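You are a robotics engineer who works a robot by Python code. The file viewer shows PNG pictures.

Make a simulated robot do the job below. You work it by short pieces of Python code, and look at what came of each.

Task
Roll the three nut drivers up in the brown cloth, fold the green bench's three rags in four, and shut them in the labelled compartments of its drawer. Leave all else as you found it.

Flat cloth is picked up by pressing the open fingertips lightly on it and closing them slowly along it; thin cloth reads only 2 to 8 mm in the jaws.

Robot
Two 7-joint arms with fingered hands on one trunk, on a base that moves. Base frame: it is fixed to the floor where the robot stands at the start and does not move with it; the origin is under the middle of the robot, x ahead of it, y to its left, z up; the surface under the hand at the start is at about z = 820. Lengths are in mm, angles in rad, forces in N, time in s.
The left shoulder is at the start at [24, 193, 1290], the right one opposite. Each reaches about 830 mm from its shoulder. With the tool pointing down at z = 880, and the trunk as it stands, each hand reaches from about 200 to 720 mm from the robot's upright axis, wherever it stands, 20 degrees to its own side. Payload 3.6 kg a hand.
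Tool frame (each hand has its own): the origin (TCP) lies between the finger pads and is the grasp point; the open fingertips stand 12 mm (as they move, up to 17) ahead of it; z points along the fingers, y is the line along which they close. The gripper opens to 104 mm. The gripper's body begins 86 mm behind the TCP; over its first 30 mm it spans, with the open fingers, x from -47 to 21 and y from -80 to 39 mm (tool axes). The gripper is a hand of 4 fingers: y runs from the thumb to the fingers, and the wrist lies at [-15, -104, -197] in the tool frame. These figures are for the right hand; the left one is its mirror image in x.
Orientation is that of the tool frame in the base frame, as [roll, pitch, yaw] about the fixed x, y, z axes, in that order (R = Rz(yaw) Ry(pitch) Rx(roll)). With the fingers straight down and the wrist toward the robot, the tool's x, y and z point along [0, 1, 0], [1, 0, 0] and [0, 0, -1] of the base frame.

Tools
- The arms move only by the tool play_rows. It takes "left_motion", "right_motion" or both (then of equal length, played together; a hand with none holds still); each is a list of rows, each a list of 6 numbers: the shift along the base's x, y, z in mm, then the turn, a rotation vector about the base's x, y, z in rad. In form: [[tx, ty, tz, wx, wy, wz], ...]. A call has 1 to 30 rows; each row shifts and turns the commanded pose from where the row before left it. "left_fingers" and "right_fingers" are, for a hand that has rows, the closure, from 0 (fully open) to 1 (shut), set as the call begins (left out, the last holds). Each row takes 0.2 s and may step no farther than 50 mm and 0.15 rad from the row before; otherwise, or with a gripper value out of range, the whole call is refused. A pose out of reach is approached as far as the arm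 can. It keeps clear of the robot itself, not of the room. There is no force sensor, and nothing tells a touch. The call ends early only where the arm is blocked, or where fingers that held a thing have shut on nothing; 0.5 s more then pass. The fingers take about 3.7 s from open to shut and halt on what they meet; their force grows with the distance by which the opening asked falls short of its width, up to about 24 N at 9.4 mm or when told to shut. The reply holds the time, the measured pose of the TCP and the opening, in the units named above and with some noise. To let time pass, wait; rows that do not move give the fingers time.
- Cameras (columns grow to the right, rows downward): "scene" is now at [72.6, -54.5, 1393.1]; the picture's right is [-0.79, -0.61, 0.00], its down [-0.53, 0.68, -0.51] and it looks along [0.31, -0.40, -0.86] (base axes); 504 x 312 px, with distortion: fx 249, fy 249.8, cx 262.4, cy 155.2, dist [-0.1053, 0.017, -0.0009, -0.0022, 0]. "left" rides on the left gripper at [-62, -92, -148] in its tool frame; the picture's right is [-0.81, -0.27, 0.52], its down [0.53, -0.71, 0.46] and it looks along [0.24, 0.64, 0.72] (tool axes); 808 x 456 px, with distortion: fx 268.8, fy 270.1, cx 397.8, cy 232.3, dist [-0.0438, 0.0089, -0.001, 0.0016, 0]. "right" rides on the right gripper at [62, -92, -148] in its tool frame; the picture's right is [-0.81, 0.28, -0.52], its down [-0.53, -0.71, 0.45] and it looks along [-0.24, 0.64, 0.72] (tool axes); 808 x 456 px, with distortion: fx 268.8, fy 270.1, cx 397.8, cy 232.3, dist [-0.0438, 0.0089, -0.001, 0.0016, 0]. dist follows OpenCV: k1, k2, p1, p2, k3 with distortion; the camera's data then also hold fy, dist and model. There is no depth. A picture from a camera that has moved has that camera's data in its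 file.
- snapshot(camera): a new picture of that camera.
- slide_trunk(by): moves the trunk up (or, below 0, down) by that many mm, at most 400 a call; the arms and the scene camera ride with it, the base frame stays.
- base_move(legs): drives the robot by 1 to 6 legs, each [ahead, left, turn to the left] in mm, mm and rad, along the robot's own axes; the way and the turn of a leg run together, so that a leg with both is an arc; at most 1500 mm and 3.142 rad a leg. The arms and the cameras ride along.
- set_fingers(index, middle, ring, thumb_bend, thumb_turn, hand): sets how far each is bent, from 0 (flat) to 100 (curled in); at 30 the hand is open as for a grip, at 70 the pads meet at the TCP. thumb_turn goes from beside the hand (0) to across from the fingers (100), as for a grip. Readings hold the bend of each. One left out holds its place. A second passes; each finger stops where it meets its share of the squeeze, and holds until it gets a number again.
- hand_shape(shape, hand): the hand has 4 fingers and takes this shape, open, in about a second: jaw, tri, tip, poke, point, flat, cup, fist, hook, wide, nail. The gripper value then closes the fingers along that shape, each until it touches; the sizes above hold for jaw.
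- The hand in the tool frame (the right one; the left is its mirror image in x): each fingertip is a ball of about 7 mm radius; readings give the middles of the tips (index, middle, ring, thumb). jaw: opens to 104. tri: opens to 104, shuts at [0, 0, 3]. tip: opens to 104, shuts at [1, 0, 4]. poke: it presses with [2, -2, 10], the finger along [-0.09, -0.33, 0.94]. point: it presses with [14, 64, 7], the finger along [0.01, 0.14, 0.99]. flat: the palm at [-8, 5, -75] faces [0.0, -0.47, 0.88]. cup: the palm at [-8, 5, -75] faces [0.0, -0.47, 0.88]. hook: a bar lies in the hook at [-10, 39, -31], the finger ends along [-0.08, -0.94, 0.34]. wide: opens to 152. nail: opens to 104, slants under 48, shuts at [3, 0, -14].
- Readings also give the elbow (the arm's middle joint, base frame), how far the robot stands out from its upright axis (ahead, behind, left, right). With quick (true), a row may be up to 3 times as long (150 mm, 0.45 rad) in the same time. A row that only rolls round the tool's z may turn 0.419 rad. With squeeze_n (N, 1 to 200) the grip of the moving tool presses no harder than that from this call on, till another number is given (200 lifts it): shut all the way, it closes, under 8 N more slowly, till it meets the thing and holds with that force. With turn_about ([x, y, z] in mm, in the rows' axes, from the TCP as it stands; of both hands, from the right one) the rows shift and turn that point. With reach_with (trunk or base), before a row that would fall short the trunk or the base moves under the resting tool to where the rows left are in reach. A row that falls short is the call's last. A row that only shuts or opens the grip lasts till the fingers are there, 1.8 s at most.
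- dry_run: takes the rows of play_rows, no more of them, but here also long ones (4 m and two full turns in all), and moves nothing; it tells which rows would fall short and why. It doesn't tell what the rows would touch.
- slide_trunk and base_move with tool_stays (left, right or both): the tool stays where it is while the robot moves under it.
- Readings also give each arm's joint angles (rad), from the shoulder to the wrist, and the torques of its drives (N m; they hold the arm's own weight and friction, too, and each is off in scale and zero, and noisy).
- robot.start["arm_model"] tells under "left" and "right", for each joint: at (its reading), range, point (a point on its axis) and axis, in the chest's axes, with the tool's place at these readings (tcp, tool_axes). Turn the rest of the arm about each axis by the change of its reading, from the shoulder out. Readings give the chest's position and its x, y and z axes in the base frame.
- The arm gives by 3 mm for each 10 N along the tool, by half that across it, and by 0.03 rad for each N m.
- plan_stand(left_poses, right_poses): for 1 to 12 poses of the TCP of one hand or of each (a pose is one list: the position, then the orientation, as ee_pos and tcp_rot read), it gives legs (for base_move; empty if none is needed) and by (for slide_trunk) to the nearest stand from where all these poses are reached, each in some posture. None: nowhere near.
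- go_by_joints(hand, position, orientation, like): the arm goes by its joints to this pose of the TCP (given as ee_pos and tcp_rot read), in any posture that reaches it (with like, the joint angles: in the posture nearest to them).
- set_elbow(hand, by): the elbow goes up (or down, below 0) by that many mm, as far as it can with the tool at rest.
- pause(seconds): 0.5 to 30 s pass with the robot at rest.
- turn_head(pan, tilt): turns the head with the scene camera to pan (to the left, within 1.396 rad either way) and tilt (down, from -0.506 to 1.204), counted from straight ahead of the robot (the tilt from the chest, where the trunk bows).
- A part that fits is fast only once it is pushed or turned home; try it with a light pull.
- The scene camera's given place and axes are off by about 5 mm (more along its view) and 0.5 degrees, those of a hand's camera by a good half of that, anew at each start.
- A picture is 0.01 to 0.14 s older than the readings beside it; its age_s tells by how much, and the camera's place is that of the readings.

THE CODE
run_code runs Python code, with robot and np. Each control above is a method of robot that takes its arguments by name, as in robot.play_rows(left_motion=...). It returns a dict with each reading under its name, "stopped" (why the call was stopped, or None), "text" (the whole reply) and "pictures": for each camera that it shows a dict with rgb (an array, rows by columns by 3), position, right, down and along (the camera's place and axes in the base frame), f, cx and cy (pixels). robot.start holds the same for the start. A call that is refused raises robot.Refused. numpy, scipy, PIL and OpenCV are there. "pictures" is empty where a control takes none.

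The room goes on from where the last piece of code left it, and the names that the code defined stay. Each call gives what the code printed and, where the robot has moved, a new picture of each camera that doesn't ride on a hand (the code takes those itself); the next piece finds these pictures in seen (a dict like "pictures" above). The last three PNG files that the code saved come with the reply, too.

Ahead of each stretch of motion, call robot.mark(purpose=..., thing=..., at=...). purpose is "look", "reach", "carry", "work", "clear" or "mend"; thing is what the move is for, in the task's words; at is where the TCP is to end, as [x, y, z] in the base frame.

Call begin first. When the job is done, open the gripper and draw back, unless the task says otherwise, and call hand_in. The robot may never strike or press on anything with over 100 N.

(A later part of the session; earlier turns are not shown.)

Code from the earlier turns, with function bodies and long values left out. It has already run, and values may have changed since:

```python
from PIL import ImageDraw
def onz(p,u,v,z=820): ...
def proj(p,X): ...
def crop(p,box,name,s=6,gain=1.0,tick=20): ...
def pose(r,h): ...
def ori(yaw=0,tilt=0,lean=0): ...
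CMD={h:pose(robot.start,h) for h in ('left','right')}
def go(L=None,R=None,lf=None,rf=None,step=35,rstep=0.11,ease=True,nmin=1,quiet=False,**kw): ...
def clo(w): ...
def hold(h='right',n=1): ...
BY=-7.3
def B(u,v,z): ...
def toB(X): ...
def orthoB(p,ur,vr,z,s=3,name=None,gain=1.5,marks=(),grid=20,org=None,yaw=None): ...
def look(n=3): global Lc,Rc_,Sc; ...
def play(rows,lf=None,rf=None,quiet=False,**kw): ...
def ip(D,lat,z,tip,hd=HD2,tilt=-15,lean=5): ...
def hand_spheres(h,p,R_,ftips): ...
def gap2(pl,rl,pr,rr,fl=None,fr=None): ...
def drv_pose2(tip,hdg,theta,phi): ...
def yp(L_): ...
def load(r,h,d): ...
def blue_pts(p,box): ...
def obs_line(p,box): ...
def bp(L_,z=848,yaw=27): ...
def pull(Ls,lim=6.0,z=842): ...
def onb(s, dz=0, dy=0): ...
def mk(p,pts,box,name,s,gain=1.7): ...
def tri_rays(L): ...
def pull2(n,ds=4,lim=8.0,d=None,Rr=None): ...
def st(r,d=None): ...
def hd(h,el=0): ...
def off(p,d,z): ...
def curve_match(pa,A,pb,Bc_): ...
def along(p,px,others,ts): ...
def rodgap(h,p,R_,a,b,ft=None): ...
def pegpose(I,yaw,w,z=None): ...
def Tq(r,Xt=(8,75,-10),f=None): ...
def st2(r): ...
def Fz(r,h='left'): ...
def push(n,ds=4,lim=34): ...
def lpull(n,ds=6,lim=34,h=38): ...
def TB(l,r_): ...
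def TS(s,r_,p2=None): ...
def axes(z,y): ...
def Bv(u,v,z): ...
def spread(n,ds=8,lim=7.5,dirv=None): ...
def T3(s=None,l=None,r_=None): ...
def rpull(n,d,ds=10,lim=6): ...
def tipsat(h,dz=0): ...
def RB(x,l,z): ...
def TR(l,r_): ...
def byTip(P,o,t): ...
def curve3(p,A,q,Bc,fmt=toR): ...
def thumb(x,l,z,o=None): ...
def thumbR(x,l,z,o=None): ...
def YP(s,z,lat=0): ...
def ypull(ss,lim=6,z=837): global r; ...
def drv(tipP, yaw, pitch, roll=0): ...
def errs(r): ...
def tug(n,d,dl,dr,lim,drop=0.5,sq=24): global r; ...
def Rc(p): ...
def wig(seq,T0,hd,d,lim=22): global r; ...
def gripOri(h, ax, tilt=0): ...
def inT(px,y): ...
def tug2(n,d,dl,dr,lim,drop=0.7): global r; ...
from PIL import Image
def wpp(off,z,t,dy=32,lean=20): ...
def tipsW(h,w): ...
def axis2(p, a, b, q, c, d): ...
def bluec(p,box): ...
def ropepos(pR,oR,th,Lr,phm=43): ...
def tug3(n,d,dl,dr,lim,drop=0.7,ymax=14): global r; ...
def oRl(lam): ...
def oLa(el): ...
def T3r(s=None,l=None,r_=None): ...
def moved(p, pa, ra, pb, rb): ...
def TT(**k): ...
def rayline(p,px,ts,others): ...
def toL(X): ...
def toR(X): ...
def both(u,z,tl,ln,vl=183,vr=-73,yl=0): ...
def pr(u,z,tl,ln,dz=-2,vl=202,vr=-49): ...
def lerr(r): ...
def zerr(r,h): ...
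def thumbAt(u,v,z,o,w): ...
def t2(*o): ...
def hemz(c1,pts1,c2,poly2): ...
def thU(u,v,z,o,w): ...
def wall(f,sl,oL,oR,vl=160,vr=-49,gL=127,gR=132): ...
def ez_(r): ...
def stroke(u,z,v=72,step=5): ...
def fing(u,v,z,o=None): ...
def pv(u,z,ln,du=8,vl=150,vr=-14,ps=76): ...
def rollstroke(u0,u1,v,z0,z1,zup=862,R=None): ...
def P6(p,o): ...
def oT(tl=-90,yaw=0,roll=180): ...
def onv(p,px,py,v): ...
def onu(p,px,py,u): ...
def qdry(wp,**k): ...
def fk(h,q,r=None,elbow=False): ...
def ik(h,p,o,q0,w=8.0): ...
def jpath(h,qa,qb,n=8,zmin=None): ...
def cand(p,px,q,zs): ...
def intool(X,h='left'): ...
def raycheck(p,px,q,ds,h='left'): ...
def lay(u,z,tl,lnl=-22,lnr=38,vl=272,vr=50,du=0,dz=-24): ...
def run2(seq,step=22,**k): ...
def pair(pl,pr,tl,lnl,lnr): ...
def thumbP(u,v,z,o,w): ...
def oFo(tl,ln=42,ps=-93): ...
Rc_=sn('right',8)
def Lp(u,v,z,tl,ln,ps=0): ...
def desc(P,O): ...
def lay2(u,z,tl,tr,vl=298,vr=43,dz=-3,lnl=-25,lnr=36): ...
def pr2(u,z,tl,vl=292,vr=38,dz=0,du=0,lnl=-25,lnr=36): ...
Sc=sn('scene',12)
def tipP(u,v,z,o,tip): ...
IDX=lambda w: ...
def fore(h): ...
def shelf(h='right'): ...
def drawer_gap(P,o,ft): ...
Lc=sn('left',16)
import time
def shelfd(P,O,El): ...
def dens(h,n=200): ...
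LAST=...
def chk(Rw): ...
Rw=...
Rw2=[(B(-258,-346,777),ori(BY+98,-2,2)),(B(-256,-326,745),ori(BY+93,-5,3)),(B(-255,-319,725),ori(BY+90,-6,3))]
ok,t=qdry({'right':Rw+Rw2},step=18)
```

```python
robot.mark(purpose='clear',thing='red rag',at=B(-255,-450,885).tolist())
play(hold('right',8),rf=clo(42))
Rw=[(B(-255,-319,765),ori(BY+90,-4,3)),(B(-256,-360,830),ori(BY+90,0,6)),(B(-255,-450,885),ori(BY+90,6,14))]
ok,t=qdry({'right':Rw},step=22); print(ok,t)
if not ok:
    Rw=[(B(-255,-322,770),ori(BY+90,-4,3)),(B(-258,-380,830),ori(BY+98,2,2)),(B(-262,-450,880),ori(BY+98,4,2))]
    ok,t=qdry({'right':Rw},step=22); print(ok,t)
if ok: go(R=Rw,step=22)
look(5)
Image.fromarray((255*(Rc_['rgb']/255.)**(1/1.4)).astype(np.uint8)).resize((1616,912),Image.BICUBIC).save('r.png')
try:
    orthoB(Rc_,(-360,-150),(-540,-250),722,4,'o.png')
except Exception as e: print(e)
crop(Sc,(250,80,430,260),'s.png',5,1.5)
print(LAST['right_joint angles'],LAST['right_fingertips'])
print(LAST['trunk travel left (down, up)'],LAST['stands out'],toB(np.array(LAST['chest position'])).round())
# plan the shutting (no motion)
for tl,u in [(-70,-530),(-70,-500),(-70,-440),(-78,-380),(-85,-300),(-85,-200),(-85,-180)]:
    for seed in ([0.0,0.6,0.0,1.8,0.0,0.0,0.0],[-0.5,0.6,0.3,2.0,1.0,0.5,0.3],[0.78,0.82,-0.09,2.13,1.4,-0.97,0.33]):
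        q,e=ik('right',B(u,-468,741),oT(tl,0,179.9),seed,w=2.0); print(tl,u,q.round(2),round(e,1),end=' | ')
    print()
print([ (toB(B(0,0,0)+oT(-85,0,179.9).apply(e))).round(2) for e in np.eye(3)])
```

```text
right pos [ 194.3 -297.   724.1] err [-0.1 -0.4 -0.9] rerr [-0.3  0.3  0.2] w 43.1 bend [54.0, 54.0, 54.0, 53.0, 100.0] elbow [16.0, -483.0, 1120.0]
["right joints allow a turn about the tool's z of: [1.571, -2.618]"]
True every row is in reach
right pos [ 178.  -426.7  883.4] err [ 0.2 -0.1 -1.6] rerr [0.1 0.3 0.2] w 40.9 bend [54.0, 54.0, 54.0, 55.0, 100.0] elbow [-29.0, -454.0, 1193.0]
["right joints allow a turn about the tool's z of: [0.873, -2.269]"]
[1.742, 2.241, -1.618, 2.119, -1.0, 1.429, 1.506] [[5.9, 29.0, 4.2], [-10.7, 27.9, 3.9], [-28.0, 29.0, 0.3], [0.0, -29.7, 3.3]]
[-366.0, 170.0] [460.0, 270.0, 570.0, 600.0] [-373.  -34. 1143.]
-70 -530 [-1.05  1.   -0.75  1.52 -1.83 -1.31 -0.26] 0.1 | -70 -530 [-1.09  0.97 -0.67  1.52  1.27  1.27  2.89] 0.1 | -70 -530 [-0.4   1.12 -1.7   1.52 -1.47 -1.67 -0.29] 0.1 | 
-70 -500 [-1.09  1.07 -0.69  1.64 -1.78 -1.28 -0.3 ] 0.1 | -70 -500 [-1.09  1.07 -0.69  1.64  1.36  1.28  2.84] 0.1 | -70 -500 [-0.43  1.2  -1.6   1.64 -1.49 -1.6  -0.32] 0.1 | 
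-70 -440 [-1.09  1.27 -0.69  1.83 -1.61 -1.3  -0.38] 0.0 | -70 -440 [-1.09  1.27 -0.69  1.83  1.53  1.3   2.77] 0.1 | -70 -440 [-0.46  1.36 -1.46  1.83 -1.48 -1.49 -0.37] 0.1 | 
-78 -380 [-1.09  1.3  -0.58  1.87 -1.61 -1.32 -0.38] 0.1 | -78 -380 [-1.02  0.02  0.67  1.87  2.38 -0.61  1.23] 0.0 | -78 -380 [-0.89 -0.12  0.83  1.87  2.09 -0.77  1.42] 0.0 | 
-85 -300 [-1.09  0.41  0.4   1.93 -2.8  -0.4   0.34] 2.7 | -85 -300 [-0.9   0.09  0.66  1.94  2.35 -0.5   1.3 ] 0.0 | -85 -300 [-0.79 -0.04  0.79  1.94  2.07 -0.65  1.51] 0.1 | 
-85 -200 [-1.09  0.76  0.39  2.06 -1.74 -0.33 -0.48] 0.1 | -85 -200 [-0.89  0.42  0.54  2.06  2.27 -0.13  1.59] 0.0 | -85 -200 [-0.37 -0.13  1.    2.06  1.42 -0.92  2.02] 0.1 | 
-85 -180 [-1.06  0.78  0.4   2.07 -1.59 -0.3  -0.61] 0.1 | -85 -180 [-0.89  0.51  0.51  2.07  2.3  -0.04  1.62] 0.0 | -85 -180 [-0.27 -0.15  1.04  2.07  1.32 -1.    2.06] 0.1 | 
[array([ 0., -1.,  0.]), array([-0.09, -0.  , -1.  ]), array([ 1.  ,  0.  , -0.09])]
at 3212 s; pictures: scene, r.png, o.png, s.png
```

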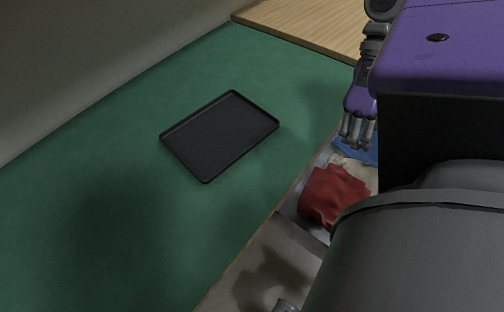

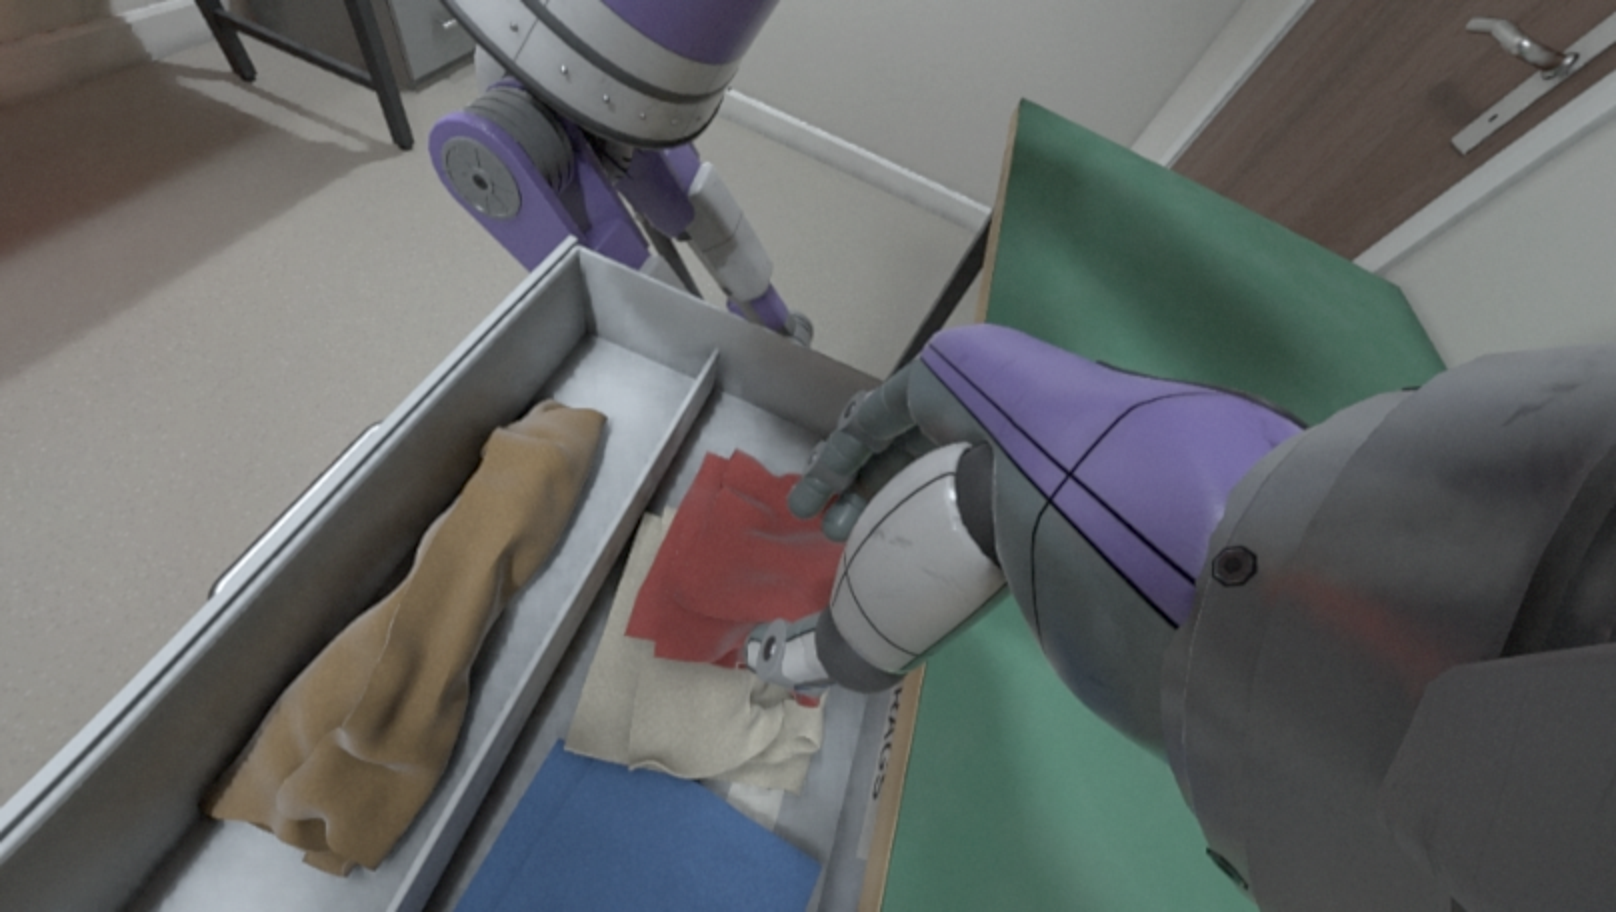

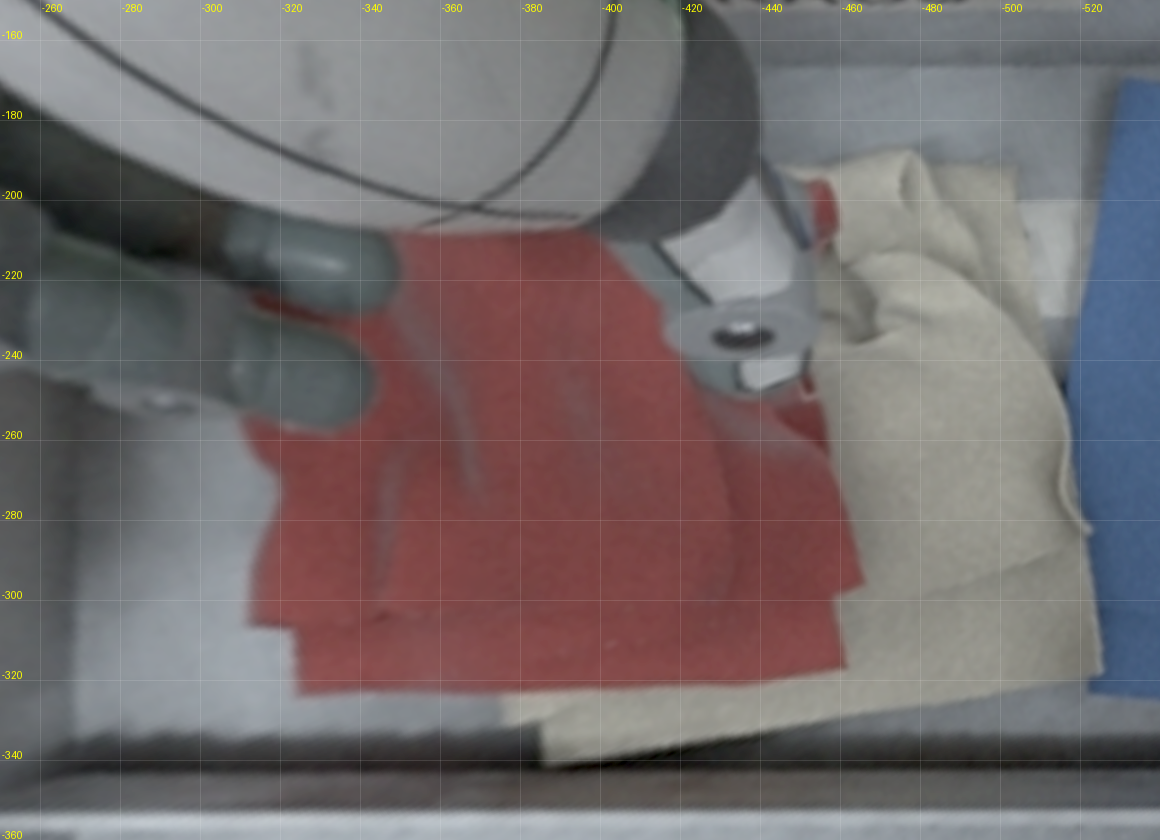

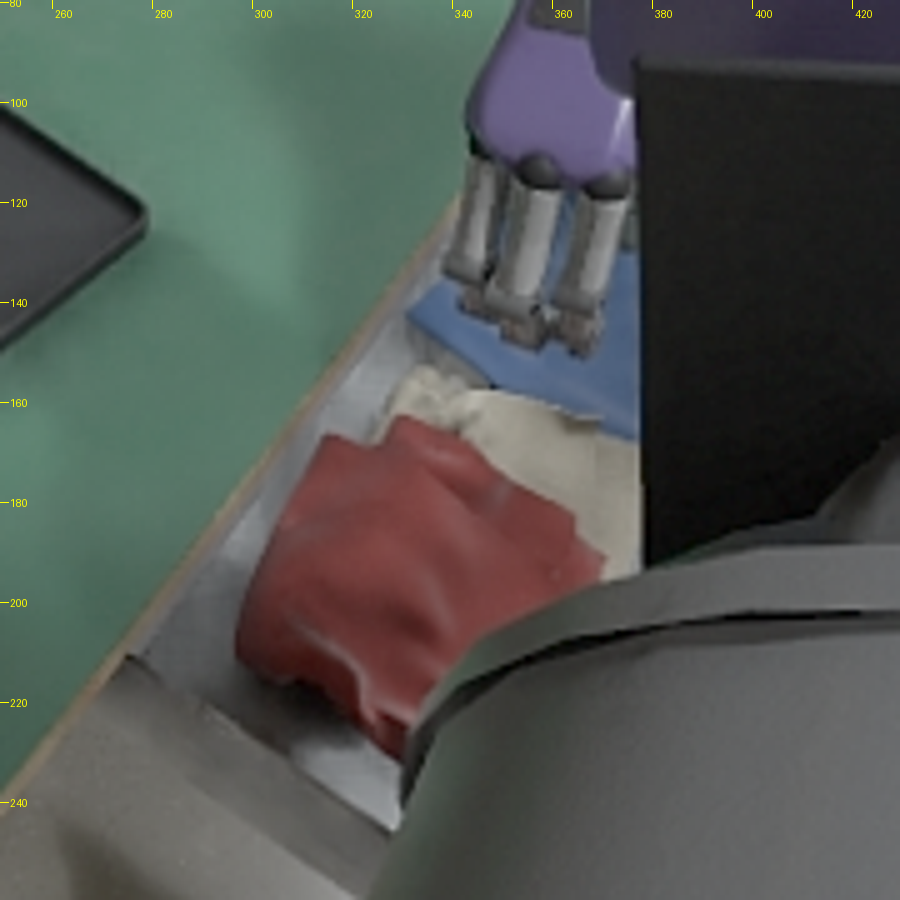

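```python
print(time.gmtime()[3:5])
for px in [(285,118),(200,203),(100,303),(2,403)]: print('outer top edge',toB(onz(Rc_,*px,788)).round())
for px in [(290,124),(200,218),(2,426)]: print('inner top edge',toB(onz(Rc_,*px,786)).round())
for px in [(187,214),(108,294)]: print('bar',toB(onz(Rc_,*px,741)).round())
crop(Rc_,(0,90,330,456),'a.png',3,1.4)
shut=[[6,7,4],[-11,7,4],[-27,8,0],[0,-8,3]]
def benchgap(P,O):
    S,rr=hand_spheres('right',P,O,shut); X=np.array([toB(s) for s in S])
    return (np.linalg.norm(X-np.clip(X,[-183,-900,791],[400,256,820]),axis=1)-rr).min().round(0)
def bargap(P,O,uf):
    S,rr=hand_spheres('right',P,O,shut); X=np.array([toB(s) for s in S])
    return (np.linalg.norm(X-np.clip(X,[uf-42,-526,735],[uf,-403,747]),axis=1)-rr).min().round(0)
def lead(O): return max(toB(B(0,0,0)+O.apply(f))[0] for f in shut)+7
def longdry(Wp):
    p,o=CMD['right']; rows=[]
    for P,O in Wp:
        rows.append(list(P-p)+list((O*o.inv()).as_rotvec())); p,o=P,O
    try:
        d=robot.dry_run(right_motion=[[float(x) for x in r_] for r_ in rows]); return d['text'].split('\n')[0][:230]
    except Exception as e: return 'refused '+str(e)[:150]
cands={}
for v in (-345,-585):
  for ro in (-90,-130):
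    for t0,t1 in ((-30,-75),(-55,-75),(-70,-75)):
        z=730
        Wp=[(B(-400,(v-450)/2,880),oT(-5,0,-90)),(B(-530,v,850),oT(t0*0.7,0,(ro-90)/2)),(B(-530,v,z+15),oT(t0,0,ro)),(B(-490,v,z+5),oT(t0,0,ro)),(B(-380,v,z),oT((t0+t1)/2,0,ro)),(B(-260,v,z),oT(t1,0,ro)),(B(-148,v,z),oT(t1,0,ro))]
        q=np.array(LAST['right_joint angles']); es=[]; qs=[]
        for P,O in Wp:
            q,e=ik('right',P,O,q); es.append(round(e)); qs.append(q)
        cands[(v,ro,t0)]=Wp
        print(v,ro,t0,es,'bench',benchgap(*Wp[-1]),'bar',bargap(*Wp[-1],-148+lead(Wp[-1][1])),'lead',round(lead(Wp[3][1])),round(lead(Wp[-1][1])),qs[3].round(1),qs[-1].round(1))
        print('     ',longdry(Wp))
```

```text
(21, 10)
outer top edge [-468. -251.  788.]
outer top edge [-468. -416.  788.]
outer top edge [-469. -531.  788.]
outer top edge [-467. -603.  788.]
inner top edge [-458. -256.  786.]
inner top edge [-457. -430.  786.]
inner top edge [-457. -613.  786.]
bar [-503. -415.  741.]
bar [-503. -522.  741.]
-345 -90 -30 [4, 2, 0, 0, 0, 0, 0] bench 13.0 bar 22.0 lead 30 14 [ 0.3  1.3 -2.3  1.9  1.2  1.4 -1.9] [ 0.8  1.5 -1.9  1.9  1.2  1.3 -1.8]
      every row is in reach
-345 -90 -55 [4, 91, 155, 138, 110, 89, 72] bench 13.0 bar 22.0 lead 22 14 [ 1.6  2.5 -2.5  2.  -0.5  1.  -0.5] [ 2.4  2.5 -2.5  2.  -0.6  0.8 -0.2]
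      every row is in reach
-345 -90 -70 [4, 111, 182, 166, 124, 89, 72] bench 13.0 bar 22.0 lead 16 14 [ 1.6  2.5 -2.5  1.9 -0.4  1.2 -0.7] [ 2.4  2.5 -2.5  2.  -0.6  0.8 -0.2]
      right hand would fall short: row 2, 3, 4, 5, 6, 7 (row 2: joint 2, 3 at its end (1 is at the shoulder); short by 77.0 mm and 0.401 rad; another posture of the arm reaches the last pose; with reach_with the robot looks for a place 
-345 -130 -30 [4, 3, 1, 0, 0, 0, 0] bench 12.0 bar 27.0 lead 20 12 [ 0.4  1.6 -2.3  2.2  1.5  0.9 -2.7] [ 0.8  1.6 -1.9  2.2  1.5  0.8 -2.7]
      every row is in reach
-345 -130 -55 [4, 75, 130, 113, 85, 65, 4] bench 12.0 bar 27.0 lead 16 12 [ 1.4  2.5 -2.5  2.2 -0.7  0.6 -0.8] [ 1.5  1.7 -2.5  2.1  1.4  0.7 -2.6]
      right hand would fall short: row 2, 3, 4, 5, 6, 7 (row 2: joint 2, 3 at its end (1 is at the shoulder); short by 61.0 mm and 0.297 rad; another posture of the arm reaches the last pose; with reach_with the robot looks for a place 
-345 -130 -70 [4, 96, 161, 144, 100, 65, 4] bench 12.0 bar 27.0 lead 12 12 [ 1.5  2.5 -2.5  2.1 -0.5  0.7 -1.1] [ 1.5  1.7 -2.5  2.1  1.4  0.7 -2.6]
      every row is in reach
-585 -90 -30 [2, 1, 1, 0, 0, 1, 5] bench 13.0 bar 24.0 lead 30 14 [ 2.2  2.5 -2.5  0.8 -0.7  1.6 -0.4] [ 2.9  2.4 -2.5  0.9 -0.5  1.5 -0.4]
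      every row is in reach
-585 -90 -55 [2, 2, 32, 18, 3, 0, 5] bench 13.0 bar 24.0 lead 22 14 [ 2.5  2.5 -2.5  0.4 -0.6  1.9 -0.8] [ 2.9  2.4 -2.5  0.9 -0.5  1.5 -0.4]
      right hand would fall short: row 3, 4, 5 (row 3: joint 3, 6 at its end (1 is at the shoulder); short by 59.0 mm and 0.175 rad; another posture of the arm reaches the last pose; with reach_with the robot looks for a place from whic
-585 -90 -70 [2, 13, 70, 53, 15, 0, 5] bench 13.0 bar 24.0 lead 16 14 [ 2.5  2.5 -2.5  0.4 -0.6  1.9 -0.9] [ 2.9  2.4 -2.5  0.9 -0.5  1.5 -0.4]
      right hand would fall short: row 3, 4, 5 (row 3: joint 3, 6 at its end (1 is at the shoulder); short by 103.0 mm and 0.367 rad; another posture of the arm reaches the last pose; with reach_with the robot looks for a place from whi
-585 -130 -30 [2, 1, 0, 0, 0, 0, 0] bench 12.0 bar 7.0 lead 20 12 [ 1.9  2.5 -2.5  1.3 -0.8  1.1 -0.8] [ 2.5  2.3 -2.5  1.3 -0.6  1.  -0.9]
      every row is in reach
-585 -130 -55 [2, 1, 16, 18, 1, 0, 0] bench 12.0 bar 7.0 lead 16 12 [ 2.3  2.5 -2.5  0.8 -0.7  1.6 -1.2] [ 2.5  2.3 -2.5  1.3 -0.5  1.  -0.9]
      right hand would fall short: row 3 (row 3: joint 2, 3 at its end (1 is at the shoulder); short by 9.0 mm and 0.035 rad; another posture of the arm reaches the last pose; with reach_with the robot looks for a place from which the r
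-585 -130 -70 [2, 6, 7, 5, 11, 0, 0] bench 12.0 bar 7.0 lead 12 12 [ 2.6  2.5 -2.5  0.3 -0.7  1.9 -1.5] [ 2.5  2.3 -2.5  1.3 -0.5  1.  -0.9]
      right hand would fall short: row 3, 5 (row 3: joint 3 at its end (1 is at the shoulder); short by 13.0 mm and 0.052 rad; another posture of the arm reaches the last pose; with reach_with the robot looks for a place from which the
at 3212 s; pictures: scene, a.png
```

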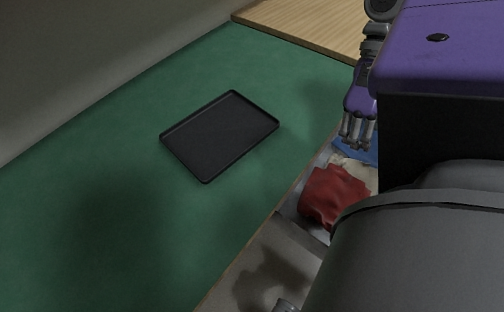

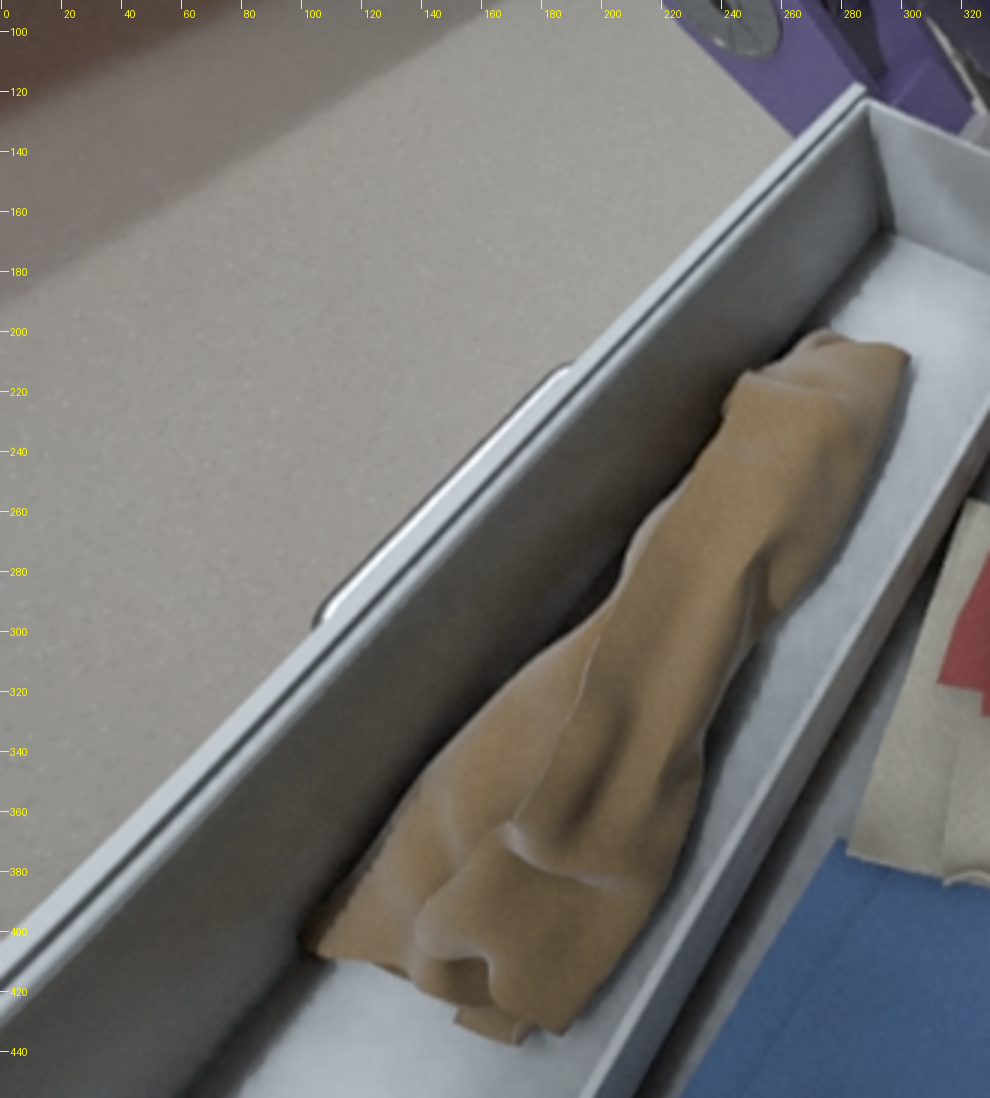

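```python
def pushP(uf,tl,ro,v=-578,zc=755):
    O=oT(tl,0,ro); return (B(uf-lead(O),v,zc-O.apply(shut[2])[2]),O)
best=None
for ro in (-105,-115,-90,-125):
    v=-578 if ro>-112 else -586
    appr=[(B(-400,-520,885),oT(-5,0,-90)),(B(-525,v,850),oT(-21,0,(ro-90)/2)),(B(-524,v,775),oT(-29,0,ro)),pushP(-486,-30,ro,v)]
    push=[pushP(-465,-30,ro,v),pushP(-410,-38,ro,v),pushP(-330,-54,ro,v),pushP(-250,-70,ro,v),pushP(-200,-76,ro,v),pushP(-160,-76,ro,v)]
    t1=longdry(appr+push+[pushP(-132,-76,ro,v)])
    ok,t=qdry({'right':appr},step=30)
    bg=[bargap(P,O,-468) for P,O in appr]+[bargap(P,O,toB(P)[0]+lead(O)) for P,O in push]
    dg=[drawer_gap(P,O,shut)['front'] for P,O in appr[:3]]
    print(ro,ok,t1,'bar',bg,'front',dg,'bench',[benchgap(P,O) for P,O in push[2:]+[pushP(-135,-76,ro,v)]])
    if ok and 'every row' in t1 and min(bg)>=8: best=(ro,v); break
print(best)
if best:
    robot.mark(purpose='reach',thing='drawer',at=appr[-1][0].tolist())
    go(R=appr,rf=1,step=30)
    print(desc(*pose(LAST,'right')),LAST['right_joint angles'],toB(np.array(LAST['right_elbow'])).round(),LAST['right_fingertips'])
    print(qdry({'right':push},step=22))
    look(4)
    Image.fromarray((255*(Rc_['rgb']/255.)**(1/1.4)).astype(np.uint8)).resize((1616,912),Image.BICUBIC).save('r.png')
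```

```text
-105 True every row is in reach bar [np.float64(140.0), np.float64(102.0), np.float64(44.0), np.float64(21.0), np.float64(21.0), np.float64(20.0), np.float64(18.0), np.float64(12.0), np.float64(9.0), np.float64(9.0)] front [np.float64(90.1), np.float64(53.5), np.float64(16.0)] bench [np.float64(151.0), np.float64(75.0), np.float64(36.0), np.float64(26.0), np.float64(21.0)]
(-105, -578)
right pos [ -95.5 -520.9  741.2] err [-0.3 -0.3 -1.8] rerr [-0.1  0.3 -0.2] w 0.0 bend [69.0, 71.0, 71.0, 70.0, 100.0] elbow [-102.0, -401.0, 1123.0]
["right joints allow a turn about the tool's z of: [0.873, -1.396]"]
(array([-514., -578.,  741.]), array([103.,   8., -29.])) [2.039, 2.461, -2.56, 1.033, -0.599, 1.445, -0.613] [-536. -460. 1123.] [[5.9, 6.3, 4.0], [-10.9, 2.9, 3.1], [-28.1, 3.3, -0.6], [0.9, -3.4, 2.7]]
(True, 'every row is in reach')
at 3216 s; pictures: scene, r.png
```

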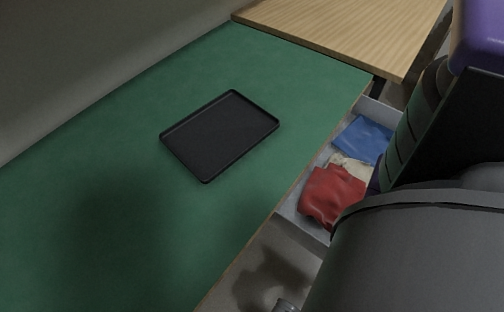

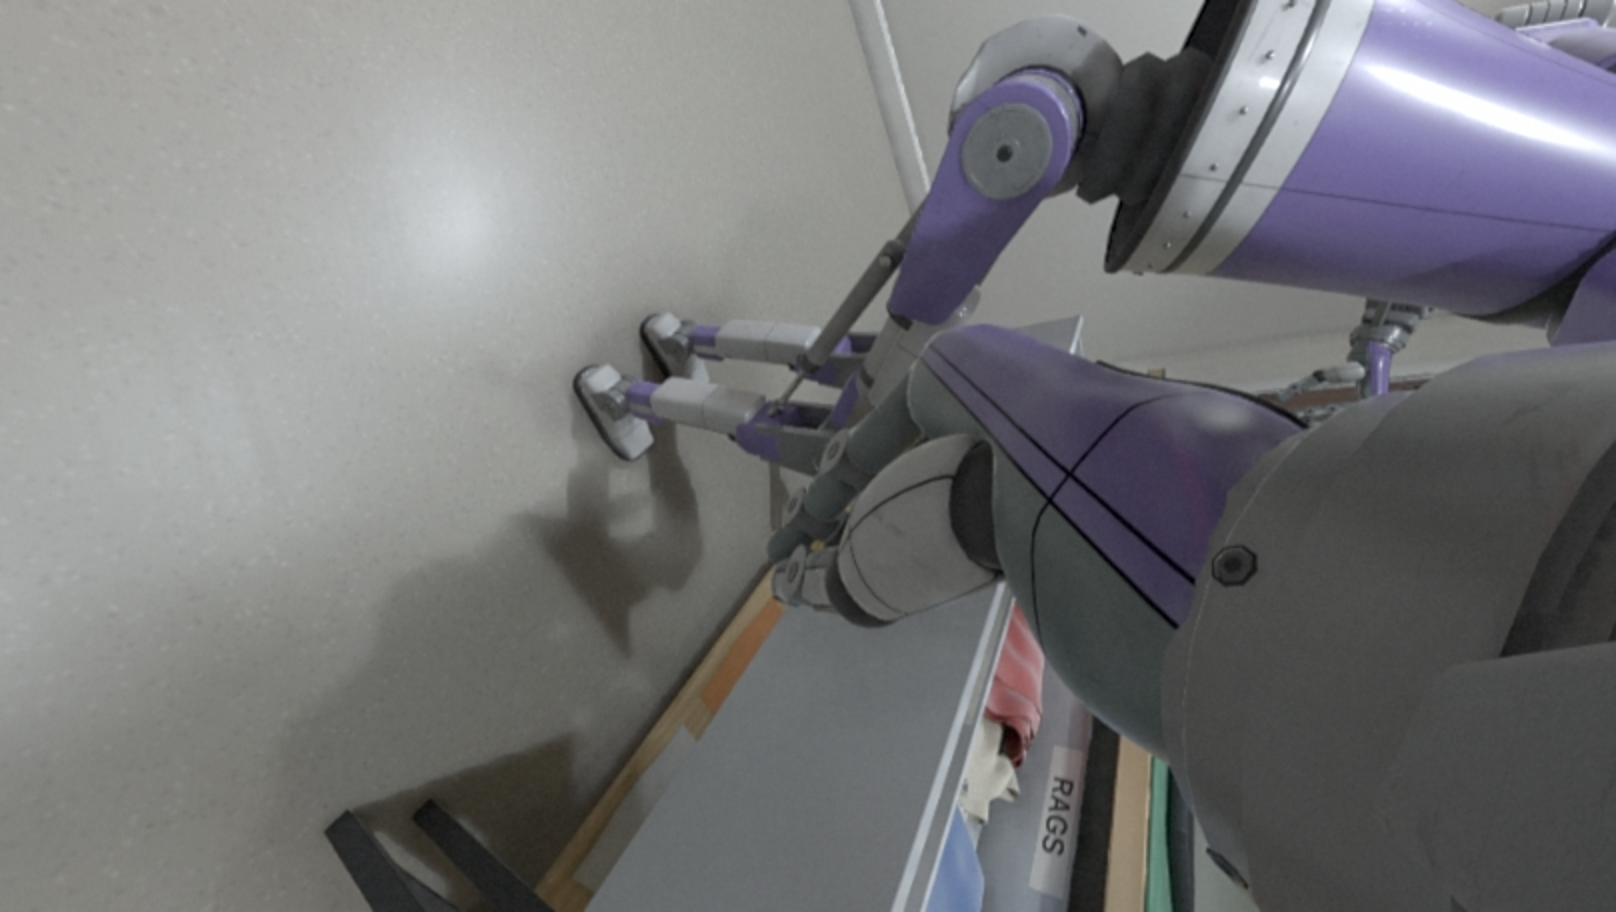

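```python
ro,v=best
robot.mark(purpose='work',thing='drawer',at=pushP(-136,-76,ro,v)[0].tolist())
steps=[9,18,22,22,18,12]
ok,t=qdry({'right':push},step=steps); print(ok,t)
def uerr(): return (toB(pose(LAST,'right')[0])-toB(CMD['right'][0]))[0]
def front():
    p,o=pose(LAST,'right'); return max(toB(p+o.apply(f))[0] for f in LAST['right_fingertips'])+7
r=go(R=push,step=steps)
print('stopped',r['stopped'],'uerr',round(uerr(),1),'front',round(front(),1),LAST['right_joint angles'])
if not r['stopped'] and abs(uerr())<7:
    e0=uerr()
    for uf in (-140,-134,-128,-122):
        r=go(R=[pushP(uf,-76,ro,v)],step=6,quiet=True)
        print(uf,'uerr',round(uerr(),1),'front',round(front(),1),r['stopped'],LAST['right_bend'],np.round(LAST['right_joint torques'],1))
        if r['stopped'] or (uf-front())>5.5 or uerr()<e0-3: break
look(4)
Image.fromarray((255*(Rc_['rgb']/255.)**(1/1.5)).astype(np.uint8)).resize((1616,912),Image.BICUBIC).save('r.png')
crop(Sc,(250,40,480,280),'s.png',4,1.5)
```

```text
True every row is in reach
right pos [ 241.6 -563.6  730.5] err [-1.2  0.3 -1.2] rerr [-0.2  0.1 -0.1] w 0.0 bend [70.0, 71.0, 71.0, 70.0, 100.0] elbow [-31.0, -425.0, 999.0]
["right joints allow a turn about the tool's z of: [0.349, -1.571]"]
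stopped None uerr -1.3 front -161.5 [2.674, 2.351, -2.562, 1.04, -0.403, 1.388, -0.707]
-140 uerr -0.7 front -140.9 None [70.0, 71.0, 71.0, 70.0, 100.0] [-3.5 -9.6  4.1  1.   1.2  0.4 -0. ]
-134 uerr -2.5 front -136.7 None [70.0, 71.0, 71.0, 70.0, 100.0] [-2.9 -9.9  4.5  1.6  1.3  0.2 -0.1]
-128 uerr -7.5 front -136.7 None [70.0, 71.0, 72.0, 70.0, 100.0] [ -0.  -13.3   5.2   2.3   2.   -0.7  -0. ]
at 3223 s; pictures: scene, r.png, s.png
```

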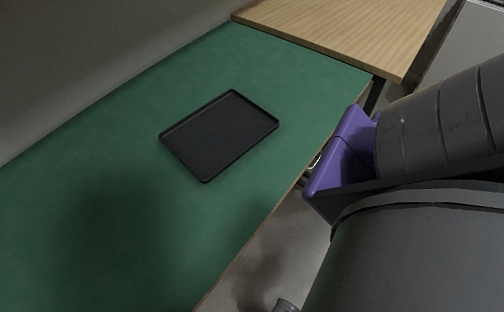

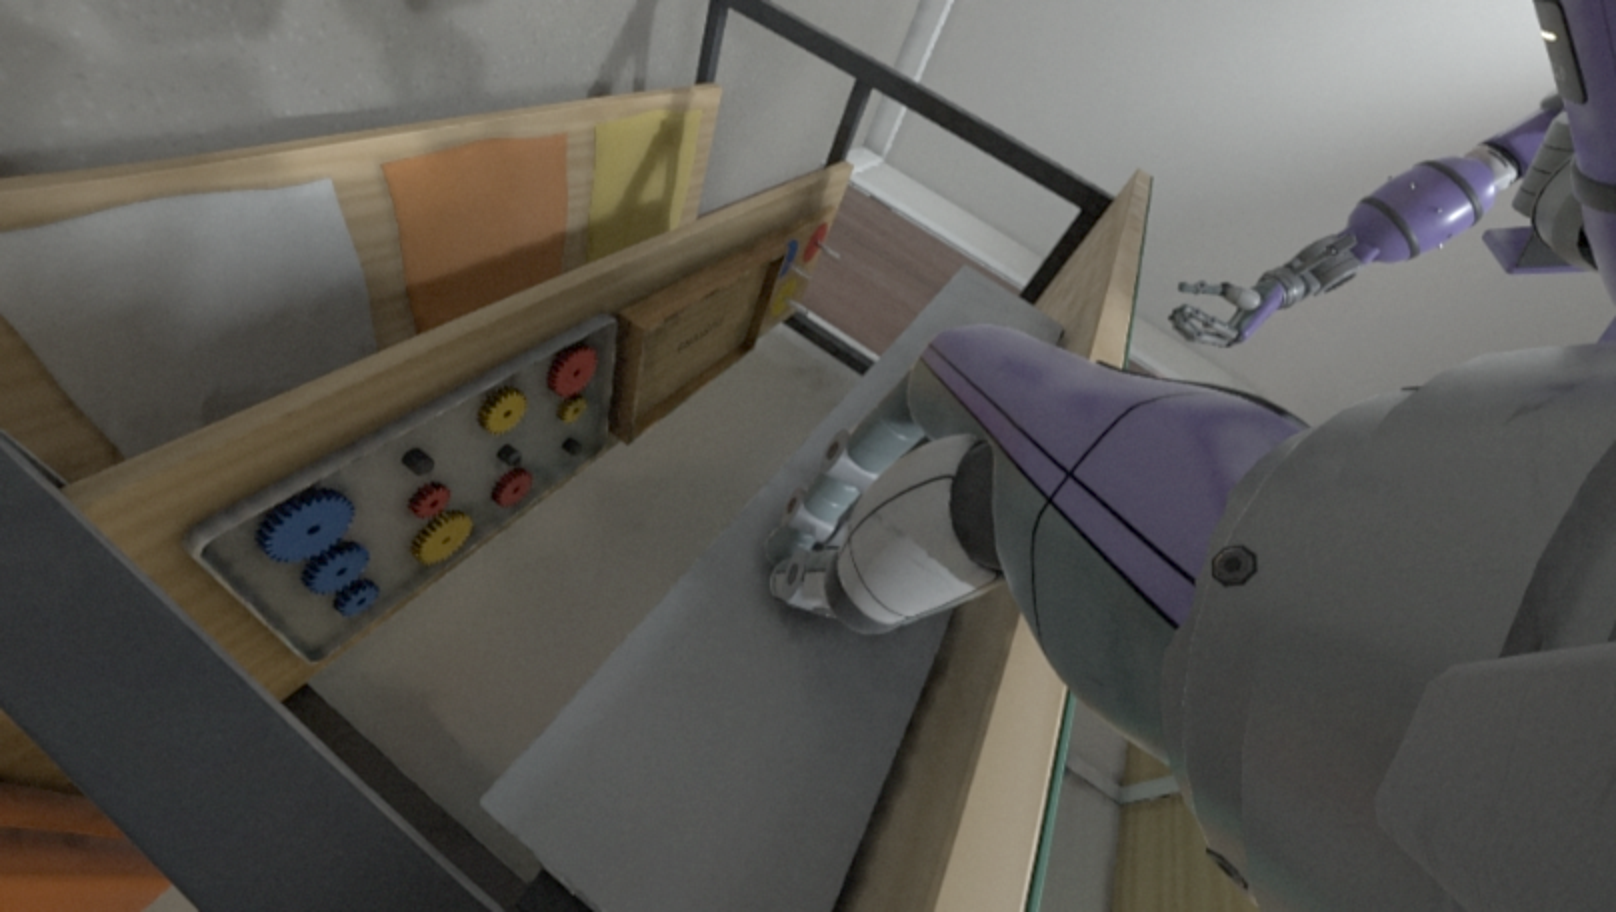

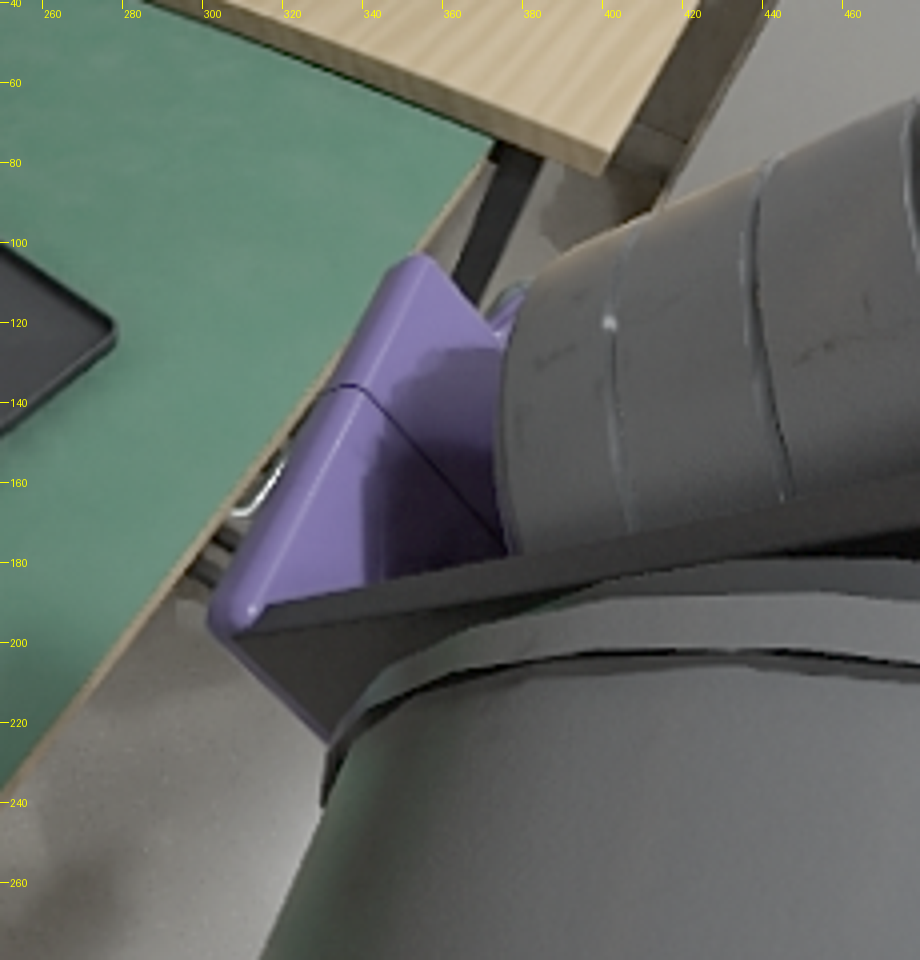

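```python
Rb=[pushP(-215,-76,ro,v)]
Rc2=[pushP(-280,-68,ro,v),pushP(-345,-55,ro,v,765)]
print(qdry({'right':Rb+Rc2},step=20))
robot.mark(purpose='clear',thing='drawer',at=Rc2[-1][0].tolist())
go(R=Rb,step=20)
Lp=CMD['left']
go(L=[Lp,Lp],R=Rc2,lf=0,rf=0,step=14,nmin=14)
look(5)
print(LAST['left_gripper_width'],LAST['right_gripper_width'],desc(*pose(LAST,'right')),desc(*pose(LAST,'left')))
im=Image.fromarray((255*(Rc_['rgb']/255.)**(1/1.5)).astype(np.uint8)).resize((1616,912),Image.BICUBIC); D=ImageDraw.Draw(im)
for X in [(-173,-412,741),(-173,-465,741),(-173,-522,741)]:
    a=(proj(Rc_,B(*X))+.5)*2; print(a/2); D.ellipse([a[0]-4,a[1]-4,a[0]+4,a[1]+4],outline=(255,0,255))
im.save('r.png')
im=crop(Sc,(250,80,400,230),'s.png',6,1.5); D=ImageDraw.Draw(im)
for X in [(-173,-412,741),(-173,-465,741),(-173,-522,741)]:
    a=(proj(Sc,B(*X))-[250,80]+.5)*6; D.ellipse([a[0]-4,a[1]-4,a[0]+4,a[1]+4],outline=(255,0,255))
im.save('s.png')
Image.fromarray((255*(Lc['rgb']/255.)**(1/1.4)).astype(np.uint8)).resize((1616,912),Image.BICUBIC).save('l.png')
```

```text
(True, 'every row is in reach')
right pos [ 187.4 -556.9  730.2] err [-0.9  0.  -1.5] rerr [-0.1  0.1 -0.2] w 0.0 bend [70.0, 71.0, 71.0, 70.0, 100.0] elbow [-52.0, -410.0, 1002.0]
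["right joints allow a turn about the tool's z of: [0.524, -1.571]"]
left pos [474.5 291.5 989.3] err [-1.9  0.2 -0.7] rerr [ 0.3  0.  -0. ] w 98.3 bend [30.0, 30.0, 30.0, 34.0, 97.0] elbow [96.0, 495.0, 1211.0]
right pos [  51.4 -539.7  743.7] err [-0.3 -0.3 -1.6] rerr [-0.2  0.2 -0.4] w 102.8 bend [32.0, 30.0, 30.0, 30.0, 97.0] elbow [-98.0, -399.0, 1082.0]
["left joints allow a turn about the tool's z of: [4.363, -0.873]", "right joints allow a turn about the tool's z of: [1.222, -1.745]"]
98.3 102.8 (array([-366., -578.,  744.]), array([ 98.,  12., -54.])) (array([-52., 300., 989.]), array([-40., -25.,   0.]))
[449.14973913 290.60218566]
[436.12156229 316.40133332]
[419.14867776 349.80855686]
at 3228 s; pictures: scene, r.png, s.png, l.png
```

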